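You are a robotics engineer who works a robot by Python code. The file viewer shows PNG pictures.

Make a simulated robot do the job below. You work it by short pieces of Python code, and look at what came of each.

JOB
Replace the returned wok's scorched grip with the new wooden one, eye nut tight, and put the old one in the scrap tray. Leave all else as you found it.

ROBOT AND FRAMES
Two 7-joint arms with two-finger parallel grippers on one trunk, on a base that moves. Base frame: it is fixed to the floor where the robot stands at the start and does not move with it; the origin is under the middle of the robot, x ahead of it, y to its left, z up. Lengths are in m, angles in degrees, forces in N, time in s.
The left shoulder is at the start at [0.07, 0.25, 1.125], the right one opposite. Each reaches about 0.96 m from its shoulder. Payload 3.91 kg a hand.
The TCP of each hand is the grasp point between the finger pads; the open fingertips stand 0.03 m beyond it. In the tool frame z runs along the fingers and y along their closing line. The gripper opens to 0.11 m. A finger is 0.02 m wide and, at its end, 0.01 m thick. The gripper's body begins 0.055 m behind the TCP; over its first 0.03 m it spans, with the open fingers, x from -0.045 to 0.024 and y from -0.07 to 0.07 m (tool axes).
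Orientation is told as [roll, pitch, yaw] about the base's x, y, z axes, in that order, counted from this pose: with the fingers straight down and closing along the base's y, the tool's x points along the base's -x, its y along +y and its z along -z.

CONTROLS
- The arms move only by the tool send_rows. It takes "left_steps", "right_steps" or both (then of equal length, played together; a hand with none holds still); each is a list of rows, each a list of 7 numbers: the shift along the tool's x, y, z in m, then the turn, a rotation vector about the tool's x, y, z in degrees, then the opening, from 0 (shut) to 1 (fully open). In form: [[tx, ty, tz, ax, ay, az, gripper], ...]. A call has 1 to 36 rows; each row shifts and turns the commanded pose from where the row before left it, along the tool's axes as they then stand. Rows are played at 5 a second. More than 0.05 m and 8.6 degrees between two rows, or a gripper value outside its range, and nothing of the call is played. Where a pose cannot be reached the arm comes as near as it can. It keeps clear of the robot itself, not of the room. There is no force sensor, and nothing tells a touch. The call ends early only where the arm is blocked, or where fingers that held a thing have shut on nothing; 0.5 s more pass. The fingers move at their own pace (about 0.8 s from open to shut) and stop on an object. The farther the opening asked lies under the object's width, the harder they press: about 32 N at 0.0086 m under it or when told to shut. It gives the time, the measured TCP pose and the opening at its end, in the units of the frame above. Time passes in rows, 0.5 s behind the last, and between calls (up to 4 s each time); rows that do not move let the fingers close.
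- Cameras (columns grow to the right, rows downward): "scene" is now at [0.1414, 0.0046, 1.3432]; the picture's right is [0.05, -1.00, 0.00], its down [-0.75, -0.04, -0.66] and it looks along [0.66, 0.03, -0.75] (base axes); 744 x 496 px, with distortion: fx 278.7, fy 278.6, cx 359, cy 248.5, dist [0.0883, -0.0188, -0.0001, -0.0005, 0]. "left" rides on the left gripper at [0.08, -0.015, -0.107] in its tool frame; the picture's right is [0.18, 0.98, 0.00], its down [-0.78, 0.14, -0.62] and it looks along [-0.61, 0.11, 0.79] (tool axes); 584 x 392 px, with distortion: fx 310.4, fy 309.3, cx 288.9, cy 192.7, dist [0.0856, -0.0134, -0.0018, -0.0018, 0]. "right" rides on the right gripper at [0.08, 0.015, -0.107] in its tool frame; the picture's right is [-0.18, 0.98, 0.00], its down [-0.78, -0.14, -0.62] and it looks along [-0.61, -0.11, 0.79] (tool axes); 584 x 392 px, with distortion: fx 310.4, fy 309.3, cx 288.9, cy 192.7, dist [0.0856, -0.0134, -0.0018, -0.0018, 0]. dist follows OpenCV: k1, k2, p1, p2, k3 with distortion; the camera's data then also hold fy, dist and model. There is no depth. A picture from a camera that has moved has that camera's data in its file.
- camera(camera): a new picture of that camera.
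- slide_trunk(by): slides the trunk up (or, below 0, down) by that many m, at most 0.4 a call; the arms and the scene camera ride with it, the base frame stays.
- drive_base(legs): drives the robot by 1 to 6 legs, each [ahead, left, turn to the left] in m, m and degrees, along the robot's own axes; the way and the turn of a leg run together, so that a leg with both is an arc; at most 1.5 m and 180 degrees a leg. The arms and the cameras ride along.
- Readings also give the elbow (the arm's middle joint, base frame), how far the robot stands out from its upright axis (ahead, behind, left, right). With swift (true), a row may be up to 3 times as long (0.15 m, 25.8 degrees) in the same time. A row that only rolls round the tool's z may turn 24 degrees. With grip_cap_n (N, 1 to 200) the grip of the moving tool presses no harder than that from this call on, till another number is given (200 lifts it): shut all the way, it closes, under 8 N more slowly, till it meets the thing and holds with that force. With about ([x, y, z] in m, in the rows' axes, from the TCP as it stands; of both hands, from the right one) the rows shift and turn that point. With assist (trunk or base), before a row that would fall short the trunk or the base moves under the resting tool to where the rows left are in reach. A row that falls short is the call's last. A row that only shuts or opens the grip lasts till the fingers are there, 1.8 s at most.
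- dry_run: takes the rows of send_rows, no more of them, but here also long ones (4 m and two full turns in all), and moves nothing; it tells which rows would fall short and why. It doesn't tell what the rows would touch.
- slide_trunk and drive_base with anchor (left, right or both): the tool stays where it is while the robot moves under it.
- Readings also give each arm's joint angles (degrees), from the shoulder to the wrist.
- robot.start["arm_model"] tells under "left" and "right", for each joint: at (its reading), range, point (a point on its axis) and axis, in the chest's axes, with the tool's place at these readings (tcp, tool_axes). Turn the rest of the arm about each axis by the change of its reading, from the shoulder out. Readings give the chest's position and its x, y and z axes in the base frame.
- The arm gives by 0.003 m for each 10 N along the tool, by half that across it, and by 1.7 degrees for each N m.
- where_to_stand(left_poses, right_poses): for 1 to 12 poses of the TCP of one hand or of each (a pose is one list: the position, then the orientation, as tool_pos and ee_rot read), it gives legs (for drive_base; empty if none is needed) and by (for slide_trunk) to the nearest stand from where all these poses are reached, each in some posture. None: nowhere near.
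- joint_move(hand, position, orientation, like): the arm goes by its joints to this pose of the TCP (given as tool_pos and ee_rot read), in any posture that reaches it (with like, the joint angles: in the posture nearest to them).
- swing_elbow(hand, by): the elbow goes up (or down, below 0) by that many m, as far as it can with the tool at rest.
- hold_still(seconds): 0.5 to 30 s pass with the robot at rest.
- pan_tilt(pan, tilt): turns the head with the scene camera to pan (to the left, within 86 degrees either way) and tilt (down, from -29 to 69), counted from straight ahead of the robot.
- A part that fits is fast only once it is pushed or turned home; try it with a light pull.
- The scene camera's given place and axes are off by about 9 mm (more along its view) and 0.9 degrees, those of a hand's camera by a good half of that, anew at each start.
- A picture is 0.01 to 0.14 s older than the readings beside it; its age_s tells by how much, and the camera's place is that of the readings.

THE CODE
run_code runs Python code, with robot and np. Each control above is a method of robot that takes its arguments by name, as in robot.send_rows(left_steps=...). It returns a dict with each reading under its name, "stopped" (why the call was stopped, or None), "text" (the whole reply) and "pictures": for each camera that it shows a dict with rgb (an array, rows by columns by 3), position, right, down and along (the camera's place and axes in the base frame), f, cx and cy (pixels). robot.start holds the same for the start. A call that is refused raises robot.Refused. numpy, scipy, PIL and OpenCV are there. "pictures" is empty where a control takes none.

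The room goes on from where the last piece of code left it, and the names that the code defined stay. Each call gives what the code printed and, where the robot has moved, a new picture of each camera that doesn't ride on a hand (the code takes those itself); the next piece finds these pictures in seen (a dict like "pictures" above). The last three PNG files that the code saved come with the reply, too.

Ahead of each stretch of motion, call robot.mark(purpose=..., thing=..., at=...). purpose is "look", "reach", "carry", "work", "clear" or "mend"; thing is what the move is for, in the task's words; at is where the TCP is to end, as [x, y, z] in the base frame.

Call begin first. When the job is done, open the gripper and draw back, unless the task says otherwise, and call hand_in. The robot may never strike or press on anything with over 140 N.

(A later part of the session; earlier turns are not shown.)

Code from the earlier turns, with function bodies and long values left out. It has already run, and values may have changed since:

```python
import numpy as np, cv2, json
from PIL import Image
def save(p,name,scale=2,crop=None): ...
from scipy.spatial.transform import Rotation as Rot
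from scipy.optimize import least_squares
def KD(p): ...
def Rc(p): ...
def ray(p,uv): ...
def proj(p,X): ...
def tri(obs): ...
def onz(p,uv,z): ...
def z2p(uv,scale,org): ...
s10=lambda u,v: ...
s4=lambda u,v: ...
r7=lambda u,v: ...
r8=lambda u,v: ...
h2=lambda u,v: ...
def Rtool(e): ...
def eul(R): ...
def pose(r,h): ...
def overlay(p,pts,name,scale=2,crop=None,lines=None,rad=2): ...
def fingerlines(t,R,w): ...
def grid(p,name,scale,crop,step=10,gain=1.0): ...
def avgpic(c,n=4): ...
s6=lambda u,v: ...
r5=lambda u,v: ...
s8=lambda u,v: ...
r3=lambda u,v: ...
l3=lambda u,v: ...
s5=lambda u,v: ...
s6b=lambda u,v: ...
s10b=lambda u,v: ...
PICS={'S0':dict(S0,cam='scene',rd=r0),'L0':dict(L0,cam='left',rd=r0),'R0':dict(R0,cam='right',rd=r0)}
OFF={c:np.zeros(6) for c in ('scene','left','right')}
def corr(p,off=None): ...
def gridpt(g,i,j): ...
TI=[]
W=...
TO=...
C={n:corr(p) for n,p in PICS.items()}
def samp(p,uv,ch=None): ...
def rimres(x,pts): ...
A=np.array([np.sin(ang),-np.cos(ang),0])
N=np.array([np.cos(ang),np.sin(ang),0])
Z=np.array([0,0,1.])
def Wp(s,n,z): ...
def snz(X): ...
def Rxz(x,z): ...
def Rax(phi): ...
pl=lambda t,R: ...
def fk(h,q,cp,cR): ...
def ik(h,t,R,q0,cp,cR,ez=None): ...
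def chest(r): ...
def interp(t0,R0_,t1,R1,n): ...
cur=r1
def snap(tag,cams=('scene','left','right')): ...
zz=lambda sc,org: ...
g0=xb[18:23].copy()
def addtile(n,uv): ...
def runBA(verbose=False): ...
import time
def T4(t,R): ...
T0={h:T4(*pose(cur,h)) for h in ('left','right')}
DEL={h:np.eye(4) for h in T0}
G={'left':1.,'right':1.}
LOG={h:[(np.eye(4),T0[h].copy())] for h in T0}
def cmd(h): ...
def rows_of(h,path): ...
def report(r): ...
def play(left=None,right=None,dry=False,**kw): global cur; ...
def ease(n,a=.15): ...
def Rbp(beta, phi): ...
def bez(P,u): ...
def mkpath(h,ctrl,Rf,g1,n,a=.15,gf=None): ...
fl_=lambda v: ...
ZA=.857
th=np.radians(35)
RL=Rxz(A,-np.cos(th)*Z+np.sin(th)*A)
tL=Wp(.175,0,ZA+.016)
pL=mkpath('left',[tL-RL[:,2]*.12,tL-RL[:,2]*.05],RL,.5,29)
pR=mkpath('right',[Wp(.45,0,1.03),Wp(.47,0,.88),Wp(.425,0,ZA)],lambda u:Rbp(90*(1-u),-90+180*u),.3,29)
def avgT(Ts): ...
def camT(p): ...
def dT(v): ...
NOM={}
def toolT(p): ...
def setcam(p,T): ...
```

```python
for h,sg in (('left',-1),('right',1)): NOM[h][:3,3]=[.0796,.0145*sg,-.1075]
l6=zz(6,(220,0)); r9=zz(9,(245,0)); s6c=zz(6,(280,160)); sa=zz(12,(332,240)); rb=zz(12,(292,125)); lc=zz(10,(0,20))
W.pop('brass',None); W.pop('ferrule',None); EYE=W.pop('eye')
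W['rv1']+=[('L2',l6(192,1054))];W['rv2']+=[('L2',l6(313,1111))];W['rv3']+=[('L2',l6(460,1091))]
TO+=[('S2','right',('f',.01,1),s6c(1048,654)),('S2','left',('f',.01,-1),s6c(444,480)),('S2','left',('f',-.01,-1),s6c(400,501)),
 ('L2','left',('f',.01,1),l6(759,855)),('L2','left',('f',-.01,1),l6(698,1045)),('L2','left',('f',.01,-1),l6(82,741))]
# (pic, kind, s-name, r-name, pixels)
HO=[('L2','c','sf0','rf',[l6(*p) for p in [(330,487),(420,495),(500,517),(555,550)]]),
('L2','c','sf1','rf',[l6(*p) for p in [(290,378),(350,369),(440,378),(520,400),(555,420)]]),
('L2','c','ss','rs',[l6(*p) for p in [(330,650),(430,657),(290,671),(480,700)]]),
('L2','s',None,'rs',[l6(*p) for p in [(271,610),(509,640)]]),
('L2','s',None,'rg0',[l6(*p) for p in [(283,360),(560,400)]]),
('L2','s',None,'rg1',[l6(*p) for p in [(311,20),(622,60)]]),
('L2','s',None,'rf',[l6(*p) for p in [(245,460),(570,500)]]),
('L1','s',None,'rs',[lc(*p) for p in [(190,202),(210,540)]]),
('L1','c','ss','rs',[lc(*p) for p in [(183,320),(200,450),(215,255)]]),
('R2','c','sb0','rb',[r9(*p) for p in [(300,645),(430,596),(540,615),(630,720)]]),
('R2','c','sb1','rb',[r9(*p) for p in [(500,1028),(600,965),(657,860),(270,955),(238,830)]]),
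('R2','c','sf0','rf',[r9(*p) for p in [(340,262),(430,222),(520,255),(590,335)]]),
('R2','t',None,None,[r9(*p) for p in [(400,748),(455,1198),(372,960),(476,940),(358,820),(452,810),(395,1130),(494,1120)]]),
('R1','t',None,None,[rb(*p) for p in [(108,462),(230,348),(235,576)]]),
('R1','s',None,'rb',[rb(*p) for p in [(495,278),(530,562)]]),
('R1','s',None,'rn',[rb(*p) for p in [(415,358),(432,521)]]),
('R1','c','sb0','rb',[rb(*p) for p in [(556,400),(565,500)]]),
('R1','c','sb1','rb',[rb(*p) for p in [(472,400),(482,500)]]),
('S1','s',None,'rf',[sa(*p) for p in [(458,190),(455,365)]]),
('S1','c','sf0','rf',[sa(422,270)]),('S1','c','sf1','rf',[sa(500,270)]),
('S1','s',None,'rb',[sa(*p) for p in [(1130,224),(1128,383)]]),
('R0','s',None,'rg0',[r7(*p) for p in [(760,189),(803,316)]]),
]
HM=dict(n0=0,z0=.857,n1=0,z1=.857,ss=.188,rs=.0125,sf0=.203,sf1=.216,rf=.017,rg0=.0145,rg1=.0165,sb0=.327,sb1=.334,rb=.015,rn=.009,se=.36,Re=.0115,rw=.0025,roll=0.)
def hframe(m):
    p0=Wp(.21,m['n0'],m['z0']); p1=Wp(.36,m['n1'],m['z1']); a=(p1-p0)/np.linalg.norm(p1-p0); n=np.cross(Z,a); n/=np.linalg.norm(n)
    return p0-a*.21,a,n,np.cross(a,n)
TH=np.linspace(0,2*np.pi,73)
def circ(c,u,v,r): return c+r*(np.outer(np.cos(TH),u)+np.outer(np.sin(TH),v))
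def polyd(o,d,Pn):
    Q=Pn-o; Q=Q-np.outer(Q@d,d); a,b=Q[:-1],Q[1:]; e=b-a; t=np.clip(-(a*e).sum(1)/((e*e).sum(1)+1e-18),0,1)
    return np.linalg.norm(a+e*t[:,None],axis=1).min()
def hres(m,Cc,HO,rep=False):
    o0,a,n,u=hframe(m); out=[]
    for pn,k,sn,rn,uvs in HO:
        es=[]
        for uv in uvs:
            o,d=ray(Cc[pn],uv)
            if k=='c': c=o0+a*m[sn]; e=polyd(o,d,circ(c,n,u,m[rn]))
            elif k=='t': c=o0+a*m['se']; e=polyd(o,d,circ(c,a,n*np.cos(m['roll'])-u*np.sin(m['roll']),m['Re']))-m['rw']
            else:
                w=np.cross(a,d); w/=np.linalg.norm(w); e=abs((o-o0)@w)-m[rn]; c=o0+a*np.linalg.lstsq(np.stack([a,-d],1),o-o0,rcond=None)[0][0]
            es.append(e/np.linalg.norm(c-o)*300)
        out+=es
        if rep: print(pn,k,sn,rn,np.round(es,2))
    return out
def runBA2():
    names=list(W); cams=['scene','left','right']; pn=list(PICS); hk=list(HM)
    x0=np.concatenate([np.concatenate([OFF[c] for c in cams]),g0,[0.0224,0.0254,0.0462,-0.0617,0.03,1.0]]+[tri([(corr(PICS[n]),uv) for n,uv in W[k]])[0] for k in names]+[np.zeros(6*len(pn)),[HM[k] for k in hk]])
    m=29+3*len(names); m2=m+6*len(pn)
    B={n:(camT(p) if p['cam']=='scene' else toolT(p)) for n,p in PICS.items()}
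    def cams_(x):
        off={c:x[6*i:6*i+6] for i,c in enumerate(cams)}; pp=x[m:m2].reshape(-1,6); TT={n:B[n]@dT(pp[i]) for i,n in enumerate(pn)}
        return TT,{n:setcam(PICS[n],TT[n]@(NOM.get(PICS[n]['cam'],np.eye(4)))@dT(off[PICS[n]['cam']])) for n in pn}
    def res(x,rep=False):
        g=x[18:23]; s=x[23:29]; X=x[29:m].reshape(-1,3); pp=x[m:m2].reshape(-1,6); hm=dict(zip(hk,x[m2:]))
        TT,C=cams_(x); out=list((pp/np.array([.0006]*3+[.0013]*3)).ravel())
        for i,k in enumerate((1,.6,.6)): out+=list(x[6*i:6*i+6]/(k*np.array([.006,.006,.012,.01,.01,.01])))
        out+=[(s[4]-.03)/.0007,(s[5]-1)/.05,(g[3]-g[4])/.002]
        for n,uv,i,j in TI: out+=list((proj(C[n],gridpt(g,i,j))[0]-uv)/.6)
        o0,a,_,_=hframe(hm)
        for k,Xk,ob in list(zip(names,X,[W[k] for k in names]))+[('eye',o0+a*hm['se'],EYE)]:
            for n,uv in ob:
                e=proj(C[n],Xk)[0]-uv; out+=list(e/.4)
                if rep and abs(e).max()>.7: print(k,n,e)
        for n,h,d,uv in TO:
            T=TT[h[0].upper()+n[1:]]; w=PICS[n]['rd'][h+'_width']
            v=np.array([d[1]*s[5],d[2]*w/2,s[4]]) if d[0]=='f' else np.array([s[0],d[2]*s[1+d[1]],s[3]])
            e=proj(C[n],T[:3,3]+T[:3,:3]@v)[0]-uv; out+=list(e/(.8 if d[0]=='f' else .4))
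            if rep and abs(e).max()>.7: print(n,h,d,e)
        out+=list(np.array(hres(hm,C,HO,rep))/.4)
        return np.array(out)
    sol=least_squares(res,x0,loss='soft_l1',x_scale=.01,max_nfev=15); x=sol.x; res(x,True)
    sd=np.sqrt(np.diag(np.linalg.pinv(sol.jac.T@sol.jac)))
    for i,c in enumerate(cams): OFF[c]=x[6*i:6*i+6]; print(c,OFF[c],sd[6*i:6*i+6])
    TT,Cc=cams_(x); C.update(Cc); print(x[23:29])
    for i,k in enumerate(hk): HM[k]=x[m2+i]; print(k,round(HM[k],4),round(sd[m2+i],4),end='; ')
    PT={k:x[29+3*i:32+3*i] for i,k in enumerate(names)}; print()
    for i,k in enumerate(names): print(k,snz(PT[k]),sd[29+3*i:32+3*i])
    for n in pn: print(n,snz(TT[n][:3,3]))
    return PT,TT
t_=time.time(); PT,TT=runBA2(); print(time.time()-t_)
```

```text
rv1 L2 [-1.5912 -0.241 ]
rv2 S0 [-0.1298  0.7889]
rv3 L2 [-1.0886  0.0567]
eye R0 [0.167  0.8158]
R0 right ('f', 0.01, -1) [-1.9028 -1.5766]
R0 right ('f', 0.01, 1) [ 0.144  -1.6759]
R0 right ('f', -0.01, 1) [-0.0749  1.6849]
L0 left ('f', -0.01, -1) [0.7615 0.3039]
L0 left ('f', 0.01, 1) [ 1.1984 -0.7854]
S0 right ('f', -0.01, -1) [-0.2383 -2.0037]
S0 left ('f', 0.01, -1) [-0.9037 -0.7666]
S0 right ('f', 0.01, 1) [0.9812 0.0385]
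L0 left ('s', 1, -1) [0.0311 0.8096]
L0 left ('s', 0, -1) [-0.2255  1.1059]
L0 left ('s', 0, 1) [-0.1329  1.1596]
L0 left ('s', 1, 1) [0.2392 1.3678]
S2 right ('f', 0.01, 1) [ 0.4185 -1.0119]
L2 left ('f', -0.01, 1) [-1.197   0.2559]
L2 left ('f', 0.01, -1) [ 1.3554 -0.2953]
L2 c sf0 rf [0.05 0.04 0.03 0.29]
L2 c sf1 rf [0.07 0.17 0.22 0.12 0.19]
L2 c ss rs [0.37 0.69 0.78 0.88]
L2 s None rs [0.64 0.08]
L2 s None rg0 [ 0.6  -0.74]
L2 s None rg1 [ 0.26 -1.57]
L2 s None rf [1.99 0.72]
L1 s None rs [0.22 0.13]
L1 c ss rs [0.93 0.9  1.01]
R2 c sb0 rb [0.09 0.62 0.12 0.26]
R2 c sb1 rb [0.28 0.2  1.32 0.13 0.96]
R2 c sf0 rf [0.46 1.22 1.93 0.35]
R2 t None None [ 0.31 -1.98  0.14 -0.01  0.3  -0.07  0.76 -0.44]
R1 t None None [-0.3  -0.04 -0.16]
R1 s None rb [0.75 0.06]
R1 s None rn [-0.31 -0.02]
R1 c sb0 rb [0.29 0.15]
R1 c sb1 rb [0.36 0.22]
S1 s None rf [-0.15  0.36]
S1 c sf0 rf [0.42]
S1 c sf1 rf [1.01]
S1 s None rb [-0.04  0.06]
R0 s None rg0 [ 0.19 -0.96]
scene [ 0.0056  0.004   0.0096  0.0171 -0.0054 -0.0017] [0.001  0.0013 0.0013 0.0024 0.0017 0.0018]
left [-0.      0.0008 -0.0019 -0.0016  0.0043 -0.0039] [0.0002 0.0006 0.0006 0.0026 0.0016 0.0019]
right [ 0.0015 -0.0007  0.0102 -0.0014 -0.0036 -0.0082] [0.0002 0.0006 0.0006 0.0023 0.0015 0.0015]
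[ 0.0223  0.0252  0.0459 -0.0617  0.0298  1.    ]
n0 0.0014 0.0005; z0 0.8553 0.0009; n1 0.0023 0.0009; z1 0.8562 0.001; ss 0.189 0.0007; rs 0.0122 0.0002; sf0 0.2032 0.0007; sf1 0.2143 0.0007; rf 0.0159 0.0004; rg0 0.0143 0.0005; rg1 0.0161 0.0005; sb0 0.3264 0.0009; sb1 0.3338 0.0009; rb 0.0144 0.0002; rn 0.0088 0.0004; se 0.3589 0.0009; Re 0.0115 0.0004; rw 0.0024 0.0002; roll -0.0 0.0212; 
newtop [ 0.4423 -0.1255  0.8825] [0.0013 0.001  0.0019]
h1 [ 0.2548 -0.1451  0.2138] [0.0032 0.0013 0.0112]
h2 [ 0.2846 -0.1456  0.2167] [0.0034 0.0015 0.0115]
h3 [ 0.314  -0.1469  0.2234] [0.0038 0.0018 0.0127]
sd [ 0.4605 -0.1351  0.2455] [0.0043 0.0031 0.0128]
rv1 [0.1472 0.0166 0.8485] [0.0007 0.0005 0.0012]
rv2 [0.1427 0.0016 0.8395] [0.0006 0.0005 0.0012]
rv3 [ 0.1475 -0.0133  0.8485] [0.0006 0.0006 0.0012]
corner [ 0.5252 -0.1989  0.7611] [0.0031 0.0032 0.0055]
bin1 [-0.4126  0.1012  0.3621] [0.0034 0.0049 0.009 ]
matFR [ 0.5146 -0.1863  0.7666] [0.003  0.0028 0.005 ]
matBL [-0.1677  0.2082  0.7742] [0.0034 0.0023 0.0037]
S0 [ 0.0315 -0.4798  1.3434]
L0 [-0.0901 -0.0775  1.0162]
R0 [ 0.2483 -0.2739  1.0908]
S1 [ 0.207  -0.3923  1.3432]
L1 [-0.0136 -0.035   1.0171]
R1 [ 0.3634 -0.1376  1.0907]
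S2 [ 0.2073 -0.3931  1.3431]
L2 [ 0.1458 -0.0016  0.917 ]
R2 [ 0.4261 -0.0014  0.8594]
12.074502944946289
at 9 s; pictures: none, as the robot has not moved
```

```python
def cdist(o,d,c,u,v,r):
    a=np.cross(u,v); X=o+d*((c-o)@a)/(d@a)
    return polyd(o,d,circ(c,u,v,r))*np.sign(np.linalg.norm(X-c)-r)
def hres(m,Cc,HO,rep=False):
    o0,a,n,u=hframe(m); out=[]
    for pn,k,sn,rn,uvs in HO:
        es=[]
        for uv in uvs:
            o,d=ray(Cc[pn],uv)
            if k=='c': c=o0+a*m[sn]; e=cdist(o,d,c,n,u,m[rn])
            elif k=='t': c=o0+a*m['se']; e=polyd(o,d,circ(c,a,n*np.cos(m['roll'])-u*np.sin(m['roll']),m['Re']))-m['rw']
            else:
                w=np.cross(a,d); w/=np.linalg.norm(w); e=abs((o-o0)@w)-m[rn]; c=o0+a*np.linalg.lstsq(np.stack([a,-d],1),o-o0,rcond=None)[0][0]
            es.append(e/np.linalg.norm(c-o)*300)
        out+=es
        if rep: print(pn,k,sn,rn,np.round(es,2))
    return out
import scipy.optimize, types
def gn(res,x0,it=8,h=2e-5,**kw):
    x=np.array(x0,float); lam=1e-4; cost=lambda r:np.sum(np.sqrt(1+r*r))
    for k in range(it):
        r=np.array(res(x)); J=np.stack([(np.array(res(x+h*e))-r)/h for e in np.eye(len(x))],1); w=(1+r*r)**-.25
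        Jw=J*w[:,None]; H=Jw.T@Jw; g=Jw.T@(r*w)
        for _ in range(8):
            dx=-np.linalg.solve(H+lam*np.diag(np.diag(H))+1e-6*np.eye(len(x)),g)
            if cost(np.array(res(x+dx)))<cost(r): x=x+dx; lam/=10; break
            lam*=10
    return types.SimpleNamespace(x=x,jac=Jw,fun=np.array(res(x)))
least_squares=gn
PT,TT=runBA2()
least_squares=scipy.optimize.least_squares
```

```text
R0 right ('f', 0.01, -1) [-0.8427 -0.7435]
R0 right ('f', -0.01, 1) [-0.1368  1.7272]
L0 left ('f', -0.01, -1) [ 0.8266 -0.6775]
L0 left ('f', -0.01, 1) [-0.3646 -1.6852]
S0 right ('f', -0.01, -1) [-0.2509 -1.6368]
S0 left ('f', 0.01, -1) [-0.6074 -0.7967]
S2 right ('f', 0.01, 1) [ 0.9341 -0.5324]
L2 left ('f', 0.01, 1) [-0.904  -0.0075]
L2 left ('f', -0.01, 1) [-1.3029 -0.7502]
L2 left ('f', 0.01, -1) [1.2484 0.0545]
L2 c sf0 rf [ 0.01  0.1  -0.   -0.04]
L2 c sf1 rf [-0.27 -0.1  -0.11  0.17  0.15]
L2 c ss rs [-0.84  0.11 -0.61 -0.32]
L2 s None rs [0.25 0.25]
L2 s None rg0 [0.19 0.06]
L2 s None rg1 [-0.07  0.07]
L2 s None rf [0.53 0.2 ]
L1 s None rs [-0.07  0.26]
L1 c ss rs [-0.29 -0.12 -0.6 ]
R2 c sb0 rb [-0.24 -0.74  0.11  0.47]
R2 c sb1 rb [-0.25  0.36  1.57 -0.23 -1.05]
R2 c sf0 rf [ 0.15 -0.09 -0.94 -0.21]
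R2 t None None [ 0.22 -0.45  0.06 -0.08  0.19 -0.24  0.73 -0.39]
R1 t None None [-0.04  0.17  0.08]
R1 s None rb [0.63 0.16]
R1 s None rn [-0.22  0.22]
R1 c sb0 rb [ 0.18 -0.01]
R1 c sb1 rb [ 0.05 -0.15]
S1 s None rf [-0.24 -0.32]
S1 c sf0 rf [0.58]
S1 c sf1 rf [0.83]
S1 s None rb [ 0.09 -0.12]
R0 s None rg0 [-0.32 -0.37]
scene [ 0.0049  0.001   0.0087  0.0133 -0.0056 -0.0037] [0.0009 0.0012 0.0012 0.002  0.0016 0.0016]
left [-0.0001  0.0023 -0.0037 -0.0006  0.0048 -0.0033] [0.0002 0.0006 0.0006 0.0021 0.0013 0.0011]
right [ 0.0014  0.0007  0.0084  0.0017 -0.0037 -0.0107] [0.0002 0.0005 0.0006 0.0018 0.0013 0.001 ]
[ 0.0225  0.0252  0.0458 -0.0639  0.0281  0.9631]
n0 0.0014 0.0004; z0 0.855 0.0006; n1 0.0036 0.0005; z1 0.8553 0.0006; ss 0.1887 0.0005; rs 0.0124 0.0002; sf0 0.2024 0.0005; sf1 0.2135 0.0006; rf 0.0167 0.0002; rg0 0.0143 0.0002; rg1 0.0158 0.0002; sb0 0.325 0.0007; sb1 0.3332 0.0006; rb 0.0145 0.0001; rn 0.0086 0.0004; se 0.3581 0.0006; Re 0.0111 0.0002; rw 0.0026 0.0001; roll 0.0026 0.0165; 
newtop [ 0.4418 -0.125   0.884 ] [0.0009 0.0008 0.0015]
h1 [ 0.2544 -0.1473  0.2152] [0.0029 0.0012 0.0107]
h2 [ 0.2844 -0.1476  0.2175] [0.003  0.0013 0.011 ]
h3 [ 0.3141 -0.1483  0.2226] [0.0032 0.0015 0.0113]
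sd [ 0.4608 -0.1363  0.2449] [0.004  0.0029 0.0123]
rv1 [0.1463 0.0153 0.8514] [0.0004 0.0004 0.0008]
rv2 [0.142  0.0008 0.8419] [0.0004 0.0005 0.0009]
rv3 [ 0.1466 -0.0142  0.851 ] [0.0004 0.0004 0.0008]
corner [ 0.5254 -0.1984  0.7623] [0.0028 0.0029 0.0051]
bin1 [-0.4148  0.1012  0.3591] [0.0031 0.0047 0.0088]
matFR [ 0.5142 -0.1861  0.7685] [0.0028 0.0027 0.0049]
matBL [-0.1685  0.2084  0.7743] [0.003  0.0021 0.0034]
S0 [ 0.0318 -0.4799  1.3433]
L0 [-0.09  -0.078  1.016]
R0 [ 0.2476 -0.2733  1.0911]
S1 [ 0.2068 -0.3924  1.343 ]
L1 [-0.0142 -0.0353  1.0167]
R1 [ 0.3625 -0.1368  1.0908]
S2 [ 0.2074 -0.3931  1.3431]
L2 [ 0.146  -0.0017  0.9165]
R2 [ 0.4256 -0.0003  0.8583]
at 9 s; pictures: none, as the robot has not moved
```

```python
o0,a_,n_,u_=hframe(HM)
pmid=o0+a_*.30
ang=np.radians(14.9); A=np.array([np.sin(ang),-np.cos(ang),0]); N=np.array([np.cos(ang),np.sin(ang),0])
O=pmid-A*.30; ZA=float(O[2]); O[2]=0; print(O,ZA)
HM.update(n0=0,n1=0,z0=ZA,z1=ZA)
for h in ('left','right'):
    k=h[0].upper(); LOG[h]=[(np.eye(4),TT[k+'1']),(DEL[h].copy(),TT[k+'2']),(DEL[h].copy(),TT[k+'2'])]
def refit(h,log=None):
    log=log or LOG[h]
    def f(v):
        out=[]
        for D,T in log:
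            E=np.linalg.inv(T)@T0[h]@dT(v)@D; out+=list(E[:3,3]/.001)+list(Rot.from_matrix(E[:3,:3]).as_rotvec()/.003)
        return out
    s=least_squares(f,np.zeros(6),x_scale=.001); T0[h]=T0[h]@dT(s.x); print(h,'refit',s.x)
refit('left'); refit('right'); report(cur)
RL=Rxz(A,-np.cos(th)*Z+np.sin(th)*A); tL=Wp(.1745,0,ZA+.0145)
pL=mkpath('left',[tL],RL,.36,6,a=.3)
robot.mark(purpose='reach',thing='wok',at=fl_(tL))
play(pL); snap(3,('left',))
save(C['L3'],'l.png',2)
```

```text
[0.598  0.1528 0.    ] 0.8552166788996219
left refit [ 0.001   0.0005 -0.0017  0.003  -0.002   0.0006]
right refit [ 0.0006 -0.0008 -0.001  -0.0026 -0.0026  0.0011]
left snz [ 0.1468 -0.0026  0.9169] err mm [ 0.7 -0.8  0.7] rot(s,n,z) [ 0.05 -0.03  0.05] w 0.0557 q [65.9, 40.1, -67.7, 111.0, 89.6, -69.9, 153.8] elb [-0.29 -0.17  1.  ]
right snz [ 0.4262 -0.0044  0.8585] err mm [ 0.9 -0.1  0.4] rot(s,n,z) [0.06 0.15 0.06] w 0.033 q [45.1, 60.8, -69.9, 95.0, -11.0, 57.2, -21.7] elb [ 0.8  -0.31  0.98]
t 9.0 stopped None chest [0.1378, -0.1838, 1.1244]
left snz [0.1748 0.0011 0.8675] err mm [ 0.3  1.1 -2.2] rot(s,n,z) [-0.16 -0.1  -0.01] w 0.041 q [62.5, 36.1, -70.5, 108.2, 83.9, -66.7, 154.9] elb [-0.26 -0.16  0.98]
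right snz [ 0.4262 -0.0043  0.8583] err mm [0.9 0.  0.2] rot(s,n,z) [0.06 0.15 0.06] w 0.033 q [45.1, 60.7, -69.9, 95.0, -11.0, 57.2, -21.7] elb [ 0.8  -0.31  0.98]
t 10.7 stopped None chest [0.138, -0.1839, 1.1244]
at 11 s; pictures: scene, l.png
```

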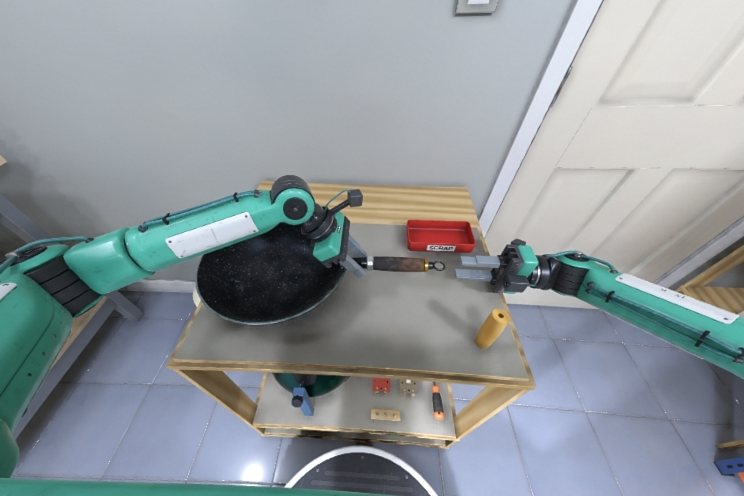

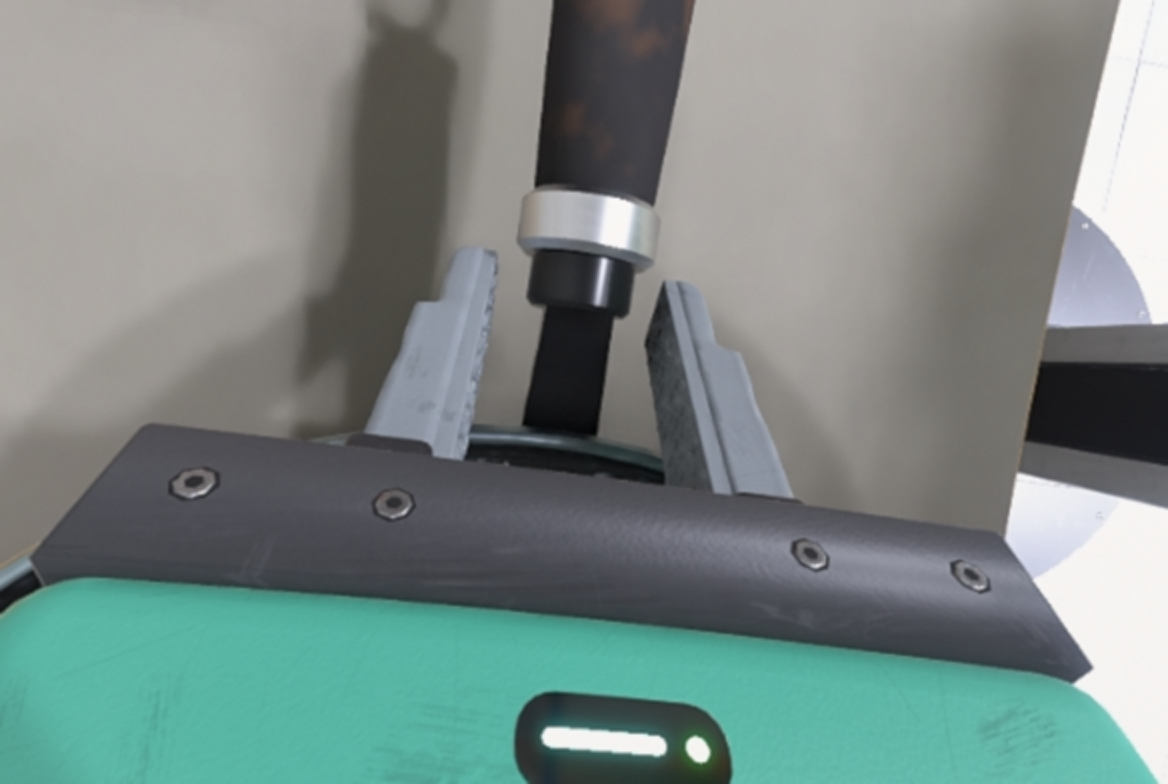

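```python
def grip(h,g,n=1): t,R=cmd(h); return [(t,R,g)]*n
def hcam(n,T=None):
    p=PICS[n]; h=p['cam']
    if h=='scene': return corr(p)
    return setcam(p,(toolT(p) if T is None else T)@NOM[h]@dT(OFF[h]))
def snap(tag,cams=('scene','left','right')):
    for c in cams:
        n=c[0].upper()+str(tag); PICS[n]=dict(avgpic(c,3),cam=c,rd=cur)
        if c!='scene': PICS[n]['D']=DEL[c].copy()
        C[n]=hcam(n)
play(grip('left',0)); snap(4)
def hlines(m):
    o0,a,n,u=hframe(m)
    return [circ(o0+a*m[s],n,u,m[r]) for s,r in [('ss','rs'),('sf0','rf'),('sf1','rf'),('sb0','rb'),('sb1','rb')]]+[circ(o0+a*m['se'],a,n*np.cos(m['roll'])-u*np.sin(m['roll']),m['Re'])]
def side(ns,name,scale,crop,gain=1.4):
    x0,y0,x1,y1=crop
    ims=[cv2.resize((255*(PICS[n]['rgb'][y0:y1,x0:x1]/255.)**(1/gain)).astype(np.uint8),None,fx=scale,fy=scale,interpolation=cv2.INTER_CUBIC) for n in ns]
    Image.fromarray(np.concatenate(ims,1 if (x1-x0)<1.5*(y1-y0) else 0)).save(name)
overlay(C['L4'],None,'l.png',4,(200,0,400,240),hlines(HM))
side(['R2','R4'],'r.png',7,(245,0,345,140))
def shift(n1,n2,crop):
    x0,y0,x1,y1=crop; g=lambda n:cv2.cvtColor(PICS[n]['rgb'],cv2.COLOR_RGB2GRAY).astype(np.float32)
    a,b=g(n1),g(n2); r=cv2.matchTemplate(b,a[y0:y1,x0:x1],cv2.TM_CCOEFF_NORMED); _,mx,_,loc=cv2.minMaxLoc(r)
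    M=np.array([[1,0,loc[0]],[0,1,loc[1]]],np.float32); cc,M=cv2.findTransformECC(a[y0:y1,x0:x1],b,M,cv2.MOTION_TRANSLATION)
    return M[:,2]-[x0,y0],cc
print(shift('R2','R4',(268,60,320,135)),shift('S2','S4',(380,252,448,276)))
```

```text
left snz [0.1744 0.0017 0.8673] err mm [-0.1  1.7 -2.4] rot(s,n,z) [-0.16  0.1   0.09] w 0.024 q [62.5, 36.0, -70.5, 108.0, 84.1, -66.8, 154.8] elb [-0.26 -0.16  0.98]
right snz [ 0.4262 -0.0043  0.8583] err mm [0.9 0.  0.2] rot(s,n,z) [0.06 0.15 0.06] w 0.033 q [45.1, 60.7, -69.9, 95.0, -11.0, 57.2, -21.7] elb [ 0.8  -0.31  0.98]
t 11.2 stopped None chest [0.138, -0.1838, 1.1244]
(array([ 0.0174, -1.1304]), 0.973921440291176) (array([-0.0726, -0.273 ]), 0.994532720261249)
at 11 s; pictures: scene, l.png, r.png
```

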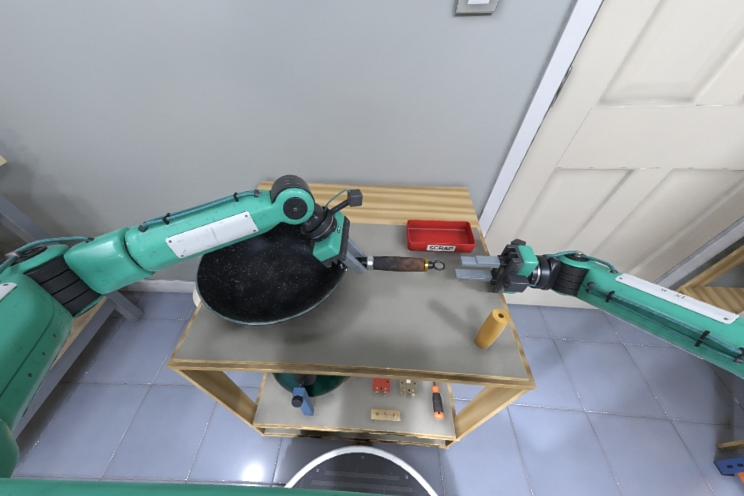

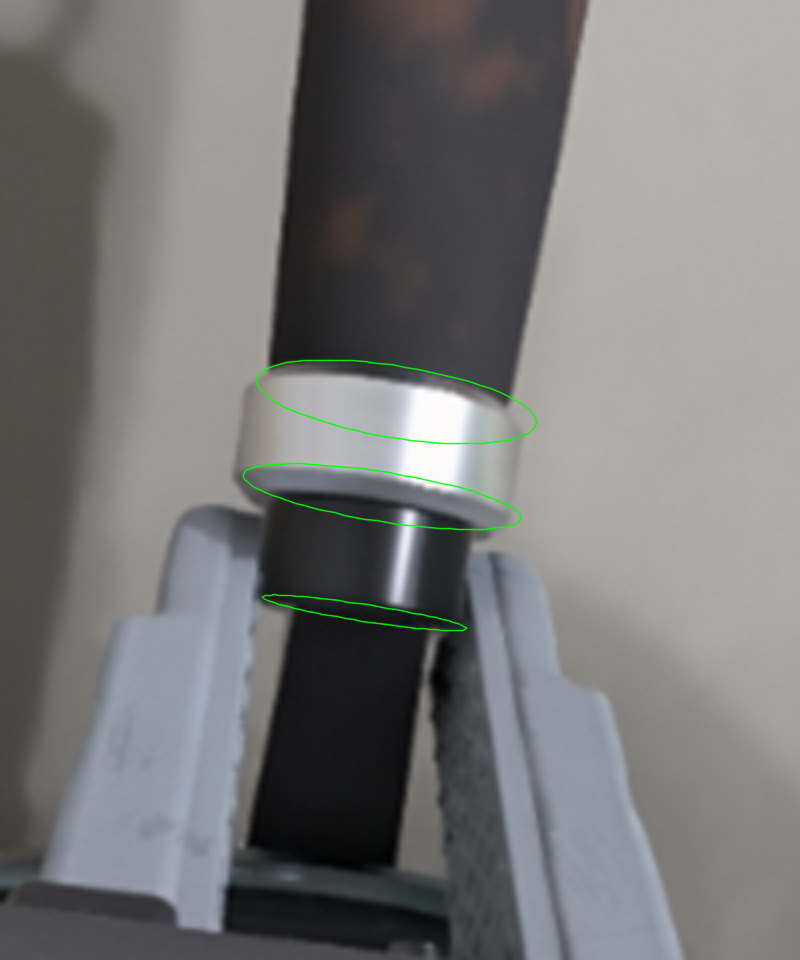

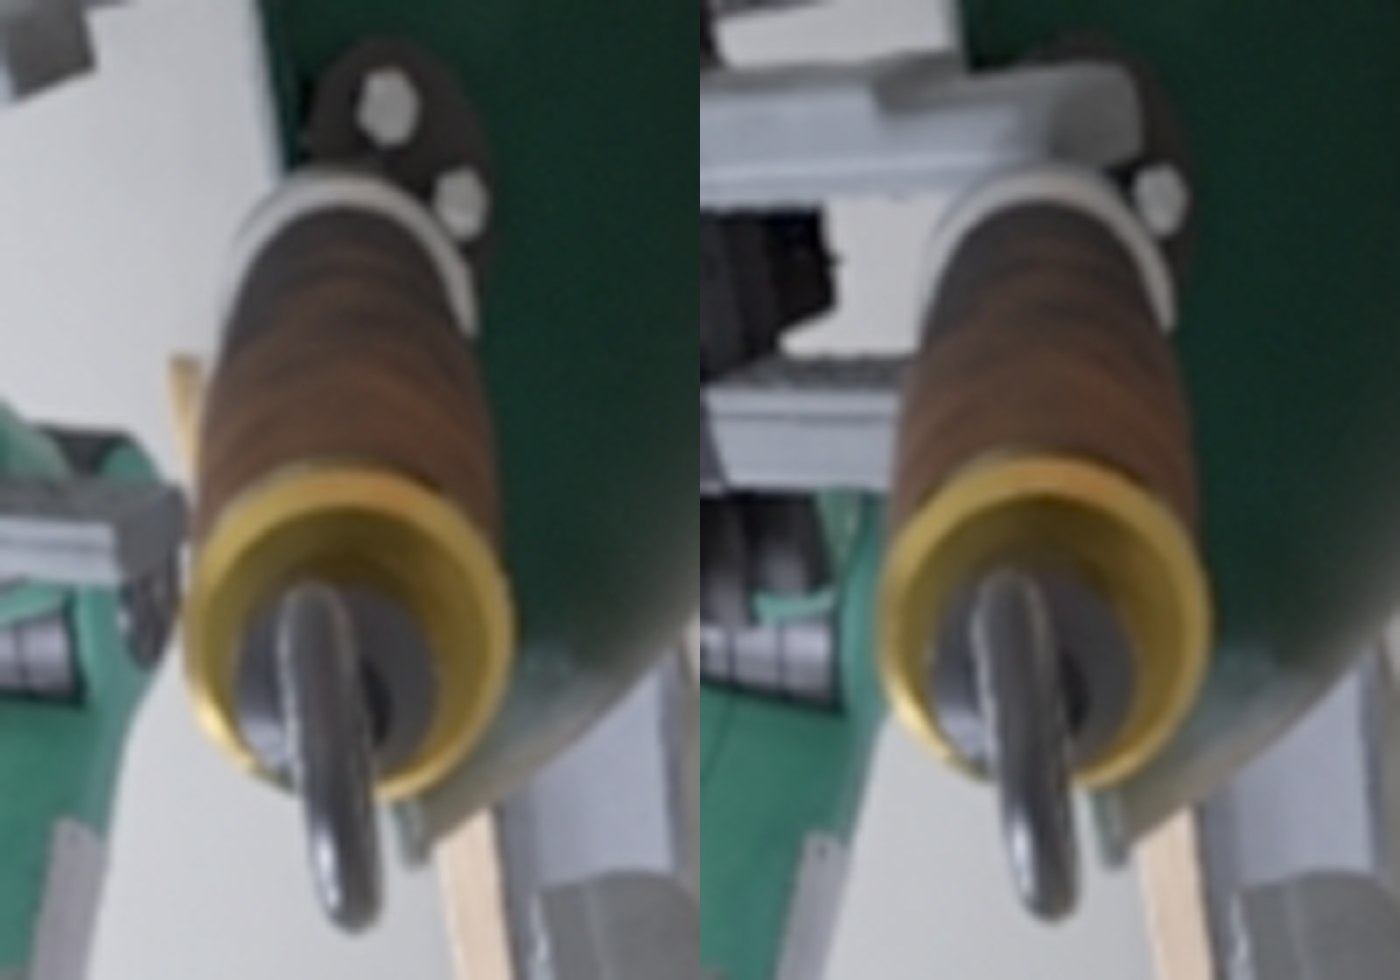

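```python
O=O+N*.0007
tR=Wp(.378,0,ZA)
robot.mark(purpose='reach',thing='eye nut',at=fl_(tR))
play(right=mkpath('right',[Wp(.40,0,ZA),tR],Rax(90),.18,6,a=.3)); snap(5,('scene','right'))
def tool_lines(n,h='right'):
    T=toolT(PICS[h[0].upper()+n[1:]]); return fingerlines(T[:3,3],T[:3,:3],PICS[n]['rd'][h+'_width'])
overlay(C['R5'],None,'r.png',5,(220,0,380,230),hlines(HM))
grid(C['S5'],'s.png',12,(400,240,500,295),gain=1.2)
```

```text
left snz [0.1745 0.0009 0.8673] err mm [-0.   1.6 -2.4] rot(s,n,z) [-0.08  0.1   0.14] w 0.0243 q [62.5, 36.0, -70.6, 108.0, 83.9, -66.7, 154.9] elb [-0.26 -0.17  0.98]
right snz [0.3774 0.0001 0.8564] err mm [-0.6  0.1  1.2] rot(s,n,z) [ 0.1 -0.3 -0.1] w 0.02 q [47.3, 56.3, -72.3, 96.0, -12.5, 52.2, -20.4] elb [ 0.78 -0.29  0.97]
t 12.8 stopped None chest [0.1379, -0.184, 1.1251]
at 13 s; pictures: scene, r.png, s.png
```

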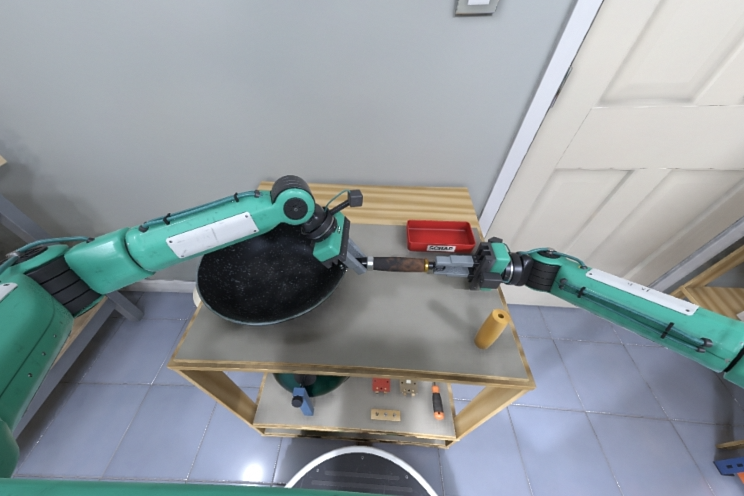

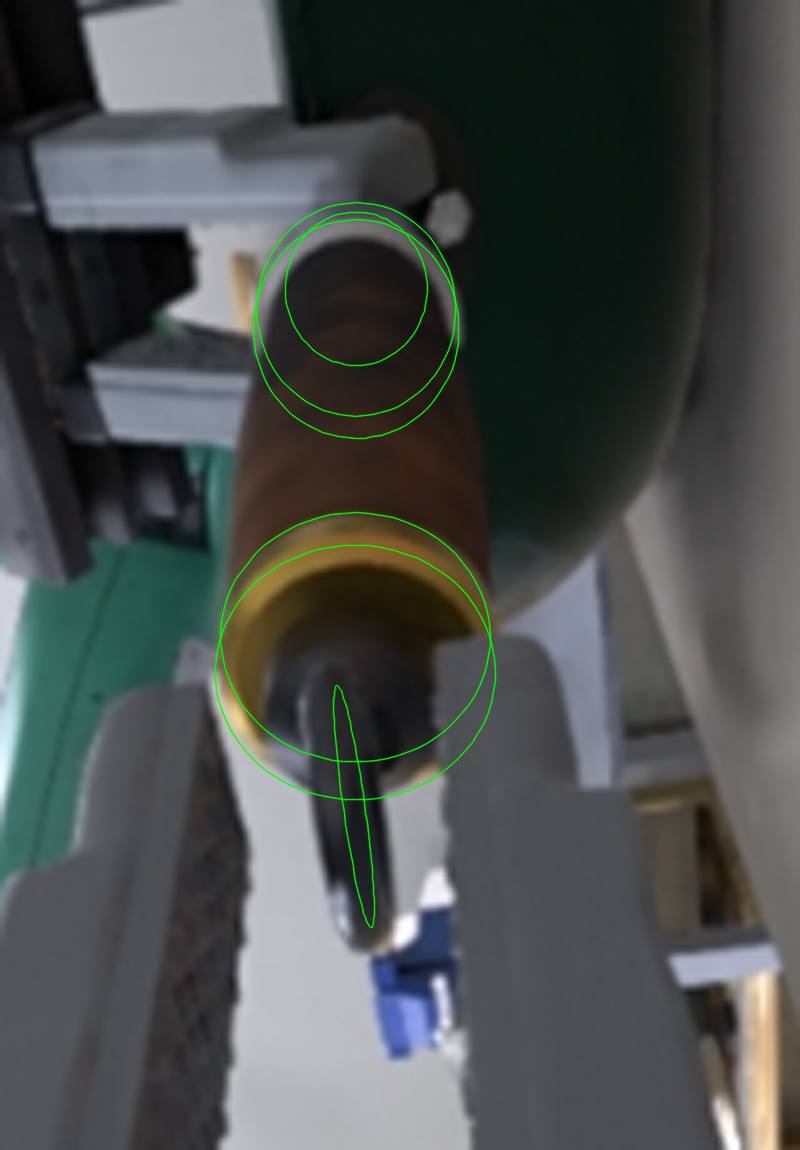

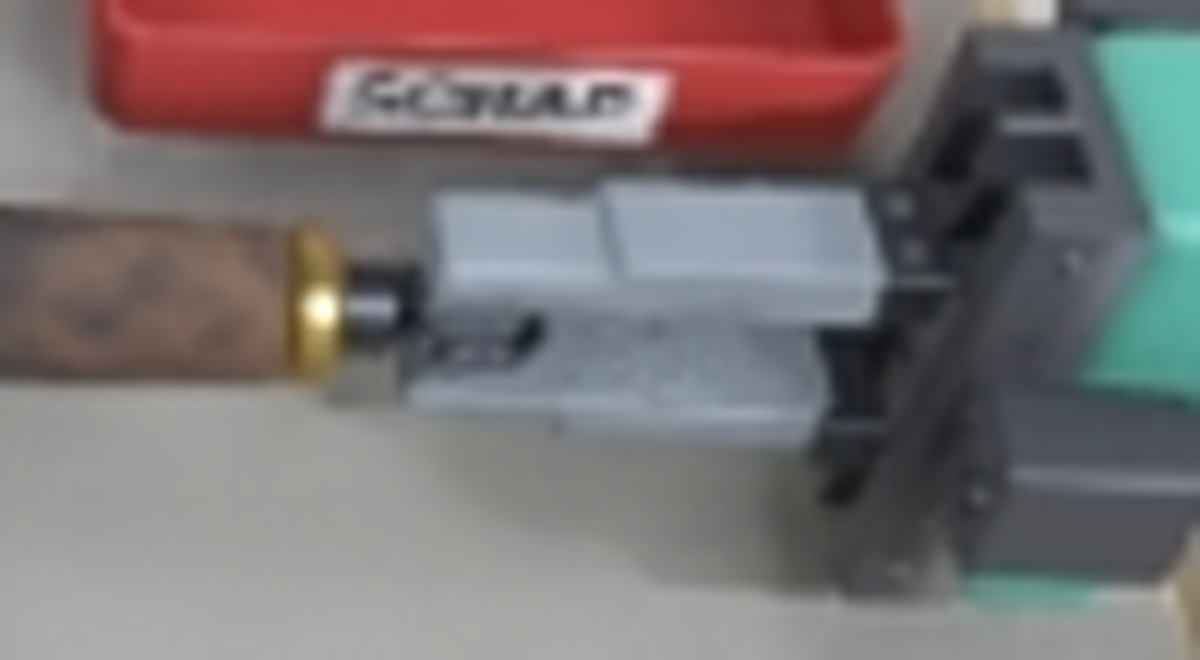

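```python
TL2=TT['L2']; inv=np.linalg.inv
X,e_=tri([(C['S2'],s6c(343,96)),(C['R2'],h2(203,100))]); print('casing ctr',(inv(TL2)@np.append(X,1))[:3],e_)
for uv in [(390,75),(388,143),(372,38),(300,45),(308,152)]:
    o,d=ray(C['S2'],s6c(*uv)); o=(inv(TL2)@np.append(o,1))[:3]; d=TL2[:3,:3].T@d
    print([(o+d*(y-o[1])/d[1]).round(3) for y in (-.032,-.002)])
for nm,ua,ub in [('FL',(772,497),(703,405)),('FR',(1175,508),(500,431)),('BL',(762,360),(709,478)),('BR',(1135,370),(522,499))]:
    X,e_=tri([(C['S2'],s6c(*ua)),(C['R1'],h2(*ub))]); print(nm,snz(X),e_,snz(onz(C['S2'],s6c(*ua),.80)))
X,e_=tri([(C['S2'],s6c(762,360)),(C['R1'],h2(709,478)),(C['S0'],s10(478,157))]); print(snz(X),e_)
print(snz(onz(C['S2'],s6c(960,551),.771)),snz(PT['newtop']))
for tot in (160,170,180): print(tot,robot.dry_run(right_steps=[[0,0,0,0,0,-tot/12,0]]*12)['text'])
q=np.array(cur['right_joint angles']); 
for ez in (.97,.9,.86,.82,.79):
    print(ez,[ik('right',tR,Rax(ph),q,*chest(cur),ez=ez)[0].round(0) for ph in (90,0)])
```

```text
casing ctr [ 0.0884 -0.0167 -0.1233] [0.0015, 0.0015]
[array([ 0.095, -0.032, -0.113]), array([ 0.109, -0.002, -0.127])]
[array([ 0.08 , -0.032, -0.095]), array([ 0.096, -0.002, -0.111])]
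[array([ 0.098, -0.032, -0.126]), array([ 0.112, -0.002, -0.139])]
[array([ 0.079, -0.032, -0.135]), array([ 0.095, -0.002, -0.147])]
[array([ 0.058, -0.032, -0.106]), array([ 0.075, -0.002, -0.12 ])]
FL [0.3064 0.1155 0.8036] [0.0011, 0.0011] [0.3072 0.1174 0.8   ]
FR [0.4731 0.1114 0.8097] [0.0007, 0.0007] [0.4782 0.1198 0.8   ]
BL [0.3061 0.1957 0.8097] [0.0002, 0.0002] [0.3079 0.2062 0.8   ]
BR [0.4734 0.1949 0.8109] [0.0001, 0.0001] [0.479  0.2072 0.8   ]
[0.3061 0.1939 0.8112] [0.0003, 0.0003, 0.0002]
[0.3937 0.1161 0.771 ] [ 0.4403 -0.1302  0.884 ]
160 every row is in reach
170 every row is in reach
180 every row is in reach
0.97 [array([ 48.,  56., -74.,  95., -11.,  52., -21.]), array([  48.,   56.,  -73.,   95.,  -12.,   53., -111.])]
0.9 [array([ 31.,  50., -48.,  95., -31.,  57.,  -7.]), array([ 31.,  50., -48.,  95., -31.,  57., -96.])]
0.86 [array([ 24.,  45., -36.,  95., -41.,  62.,   1.]), array([ 24.,  44., -35.,  95., -42.,  62., -89.])]
0.82 [array([ 18.,  37., -24.,  95., -52.,  68.,   8.]), array([ 18.,  37., -23.,  95., -52.,  69., -82.])]
0.79 [array([ 16.,  31., -15.,  95., -60.,  75.,  12.]), array([ 15.,  30., -15.,  95., -60.,  75., -78.])]
at 13 s; pictures: scene
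```

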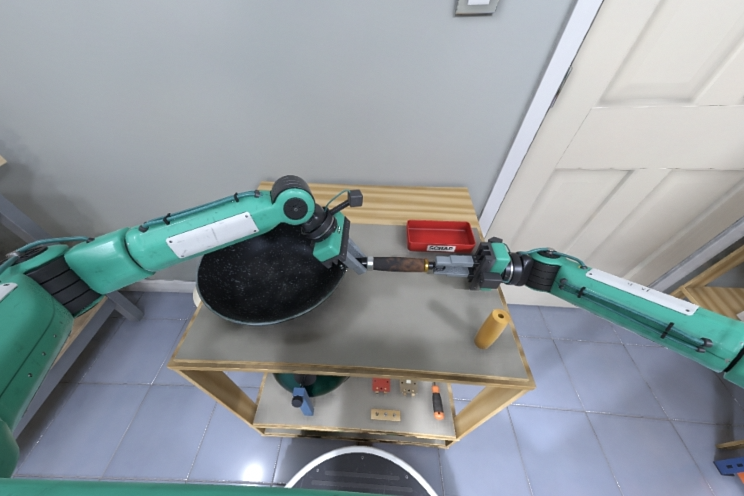

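```python
def wshift(h,v): T0[h][:3,3]+=v   # re-zero the tracked pose
wshift('right',Z*.001)
robot.mark(purpose='reach',thing='eye nut',at=fl_(tR))
play(right=[(tR,Rax(90),.1),(tR,Rax(90),0)]); snap(6)
SN=.378
def stroke(ph0,ph1,s0,s1,g,n,a=.2):
    return [(Wp(s0+(s1-s0)*u,0,ZA),Rax(ph0+(ph1-ph0)*u),g) for u in ease(n,a)]
robot.mark(purpose='work',thing='eye nut',at=fl_(tR))
play(right=stroke(90,-75,SN,SN+.0008,0,14)); SN+=.0008; snap(7)
side(['R6','R7'],'r.png',4,(200,0,400,230))
side(['L6','L7'],'l.png',3,(200,0,400,240))
side(['S6','S7'],'s.png',8,(340,235,520,300),1.2)
print(shift('S6','S7',(366,254,428,274)),shift('L6','L7',(255,20,345,160)))
```

```text
left snz [0.1745 0.0009 0.8674] err mm [-0.   1.6 -2.3] rot(s,n,z) [-0.08  0.1   0.14] w 0.0243 q [62.5, 36.0, -70.6, 108.0, 83.9, -66.7, 154.9] elb [-0.26 -0.17  0.98]
right snz [ 0.3786 -0.0001  0.8547] err mm [ 0.6 -0.1 -0.5] rot(s,n,z) [-0.1 -0.1 -0.2] w 0.0041 q [47.1, 56.3, -72.3, 95.8, -12.4, 52.3, -20.5] elb [ 0.78 -0.29  0.97]
t 13.8 stopped None chest [0.1379, -0.184, 1.1251]
left snz [0.1746 0.0003 0.8673] err mm [ 0.1  1.  -2.4] rot(s,n,z) [-0.16  0.1  -0.11] w 0.0243 q [62.5, 36.0, -70.6, 108.0, 84.0, -66.8, 154.7] elb [-0.26 -0.17  0.98]
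right snz [ 0.3794 -0.0021  0.8557] err mm [ 0.6 -2.1  0.5] rot(s,n,z) [ 0.  -0.  -0.3] w 0.0041 q [22.4, 44.6, -33.9, 96.1, -42.0, 61.8, -163.6] elb [ 0.73 -0.34  0.86]
t 17.1 stopped None chest [0.1376, -0.1842, 1.1251]
(array([0.068 , 0.3568]), 0.9930914791125575) (array([0.1367, 0.0338]), 0.9997399961118407)
at 17 s; pictures: scene, r.png, l.png, s.png
```

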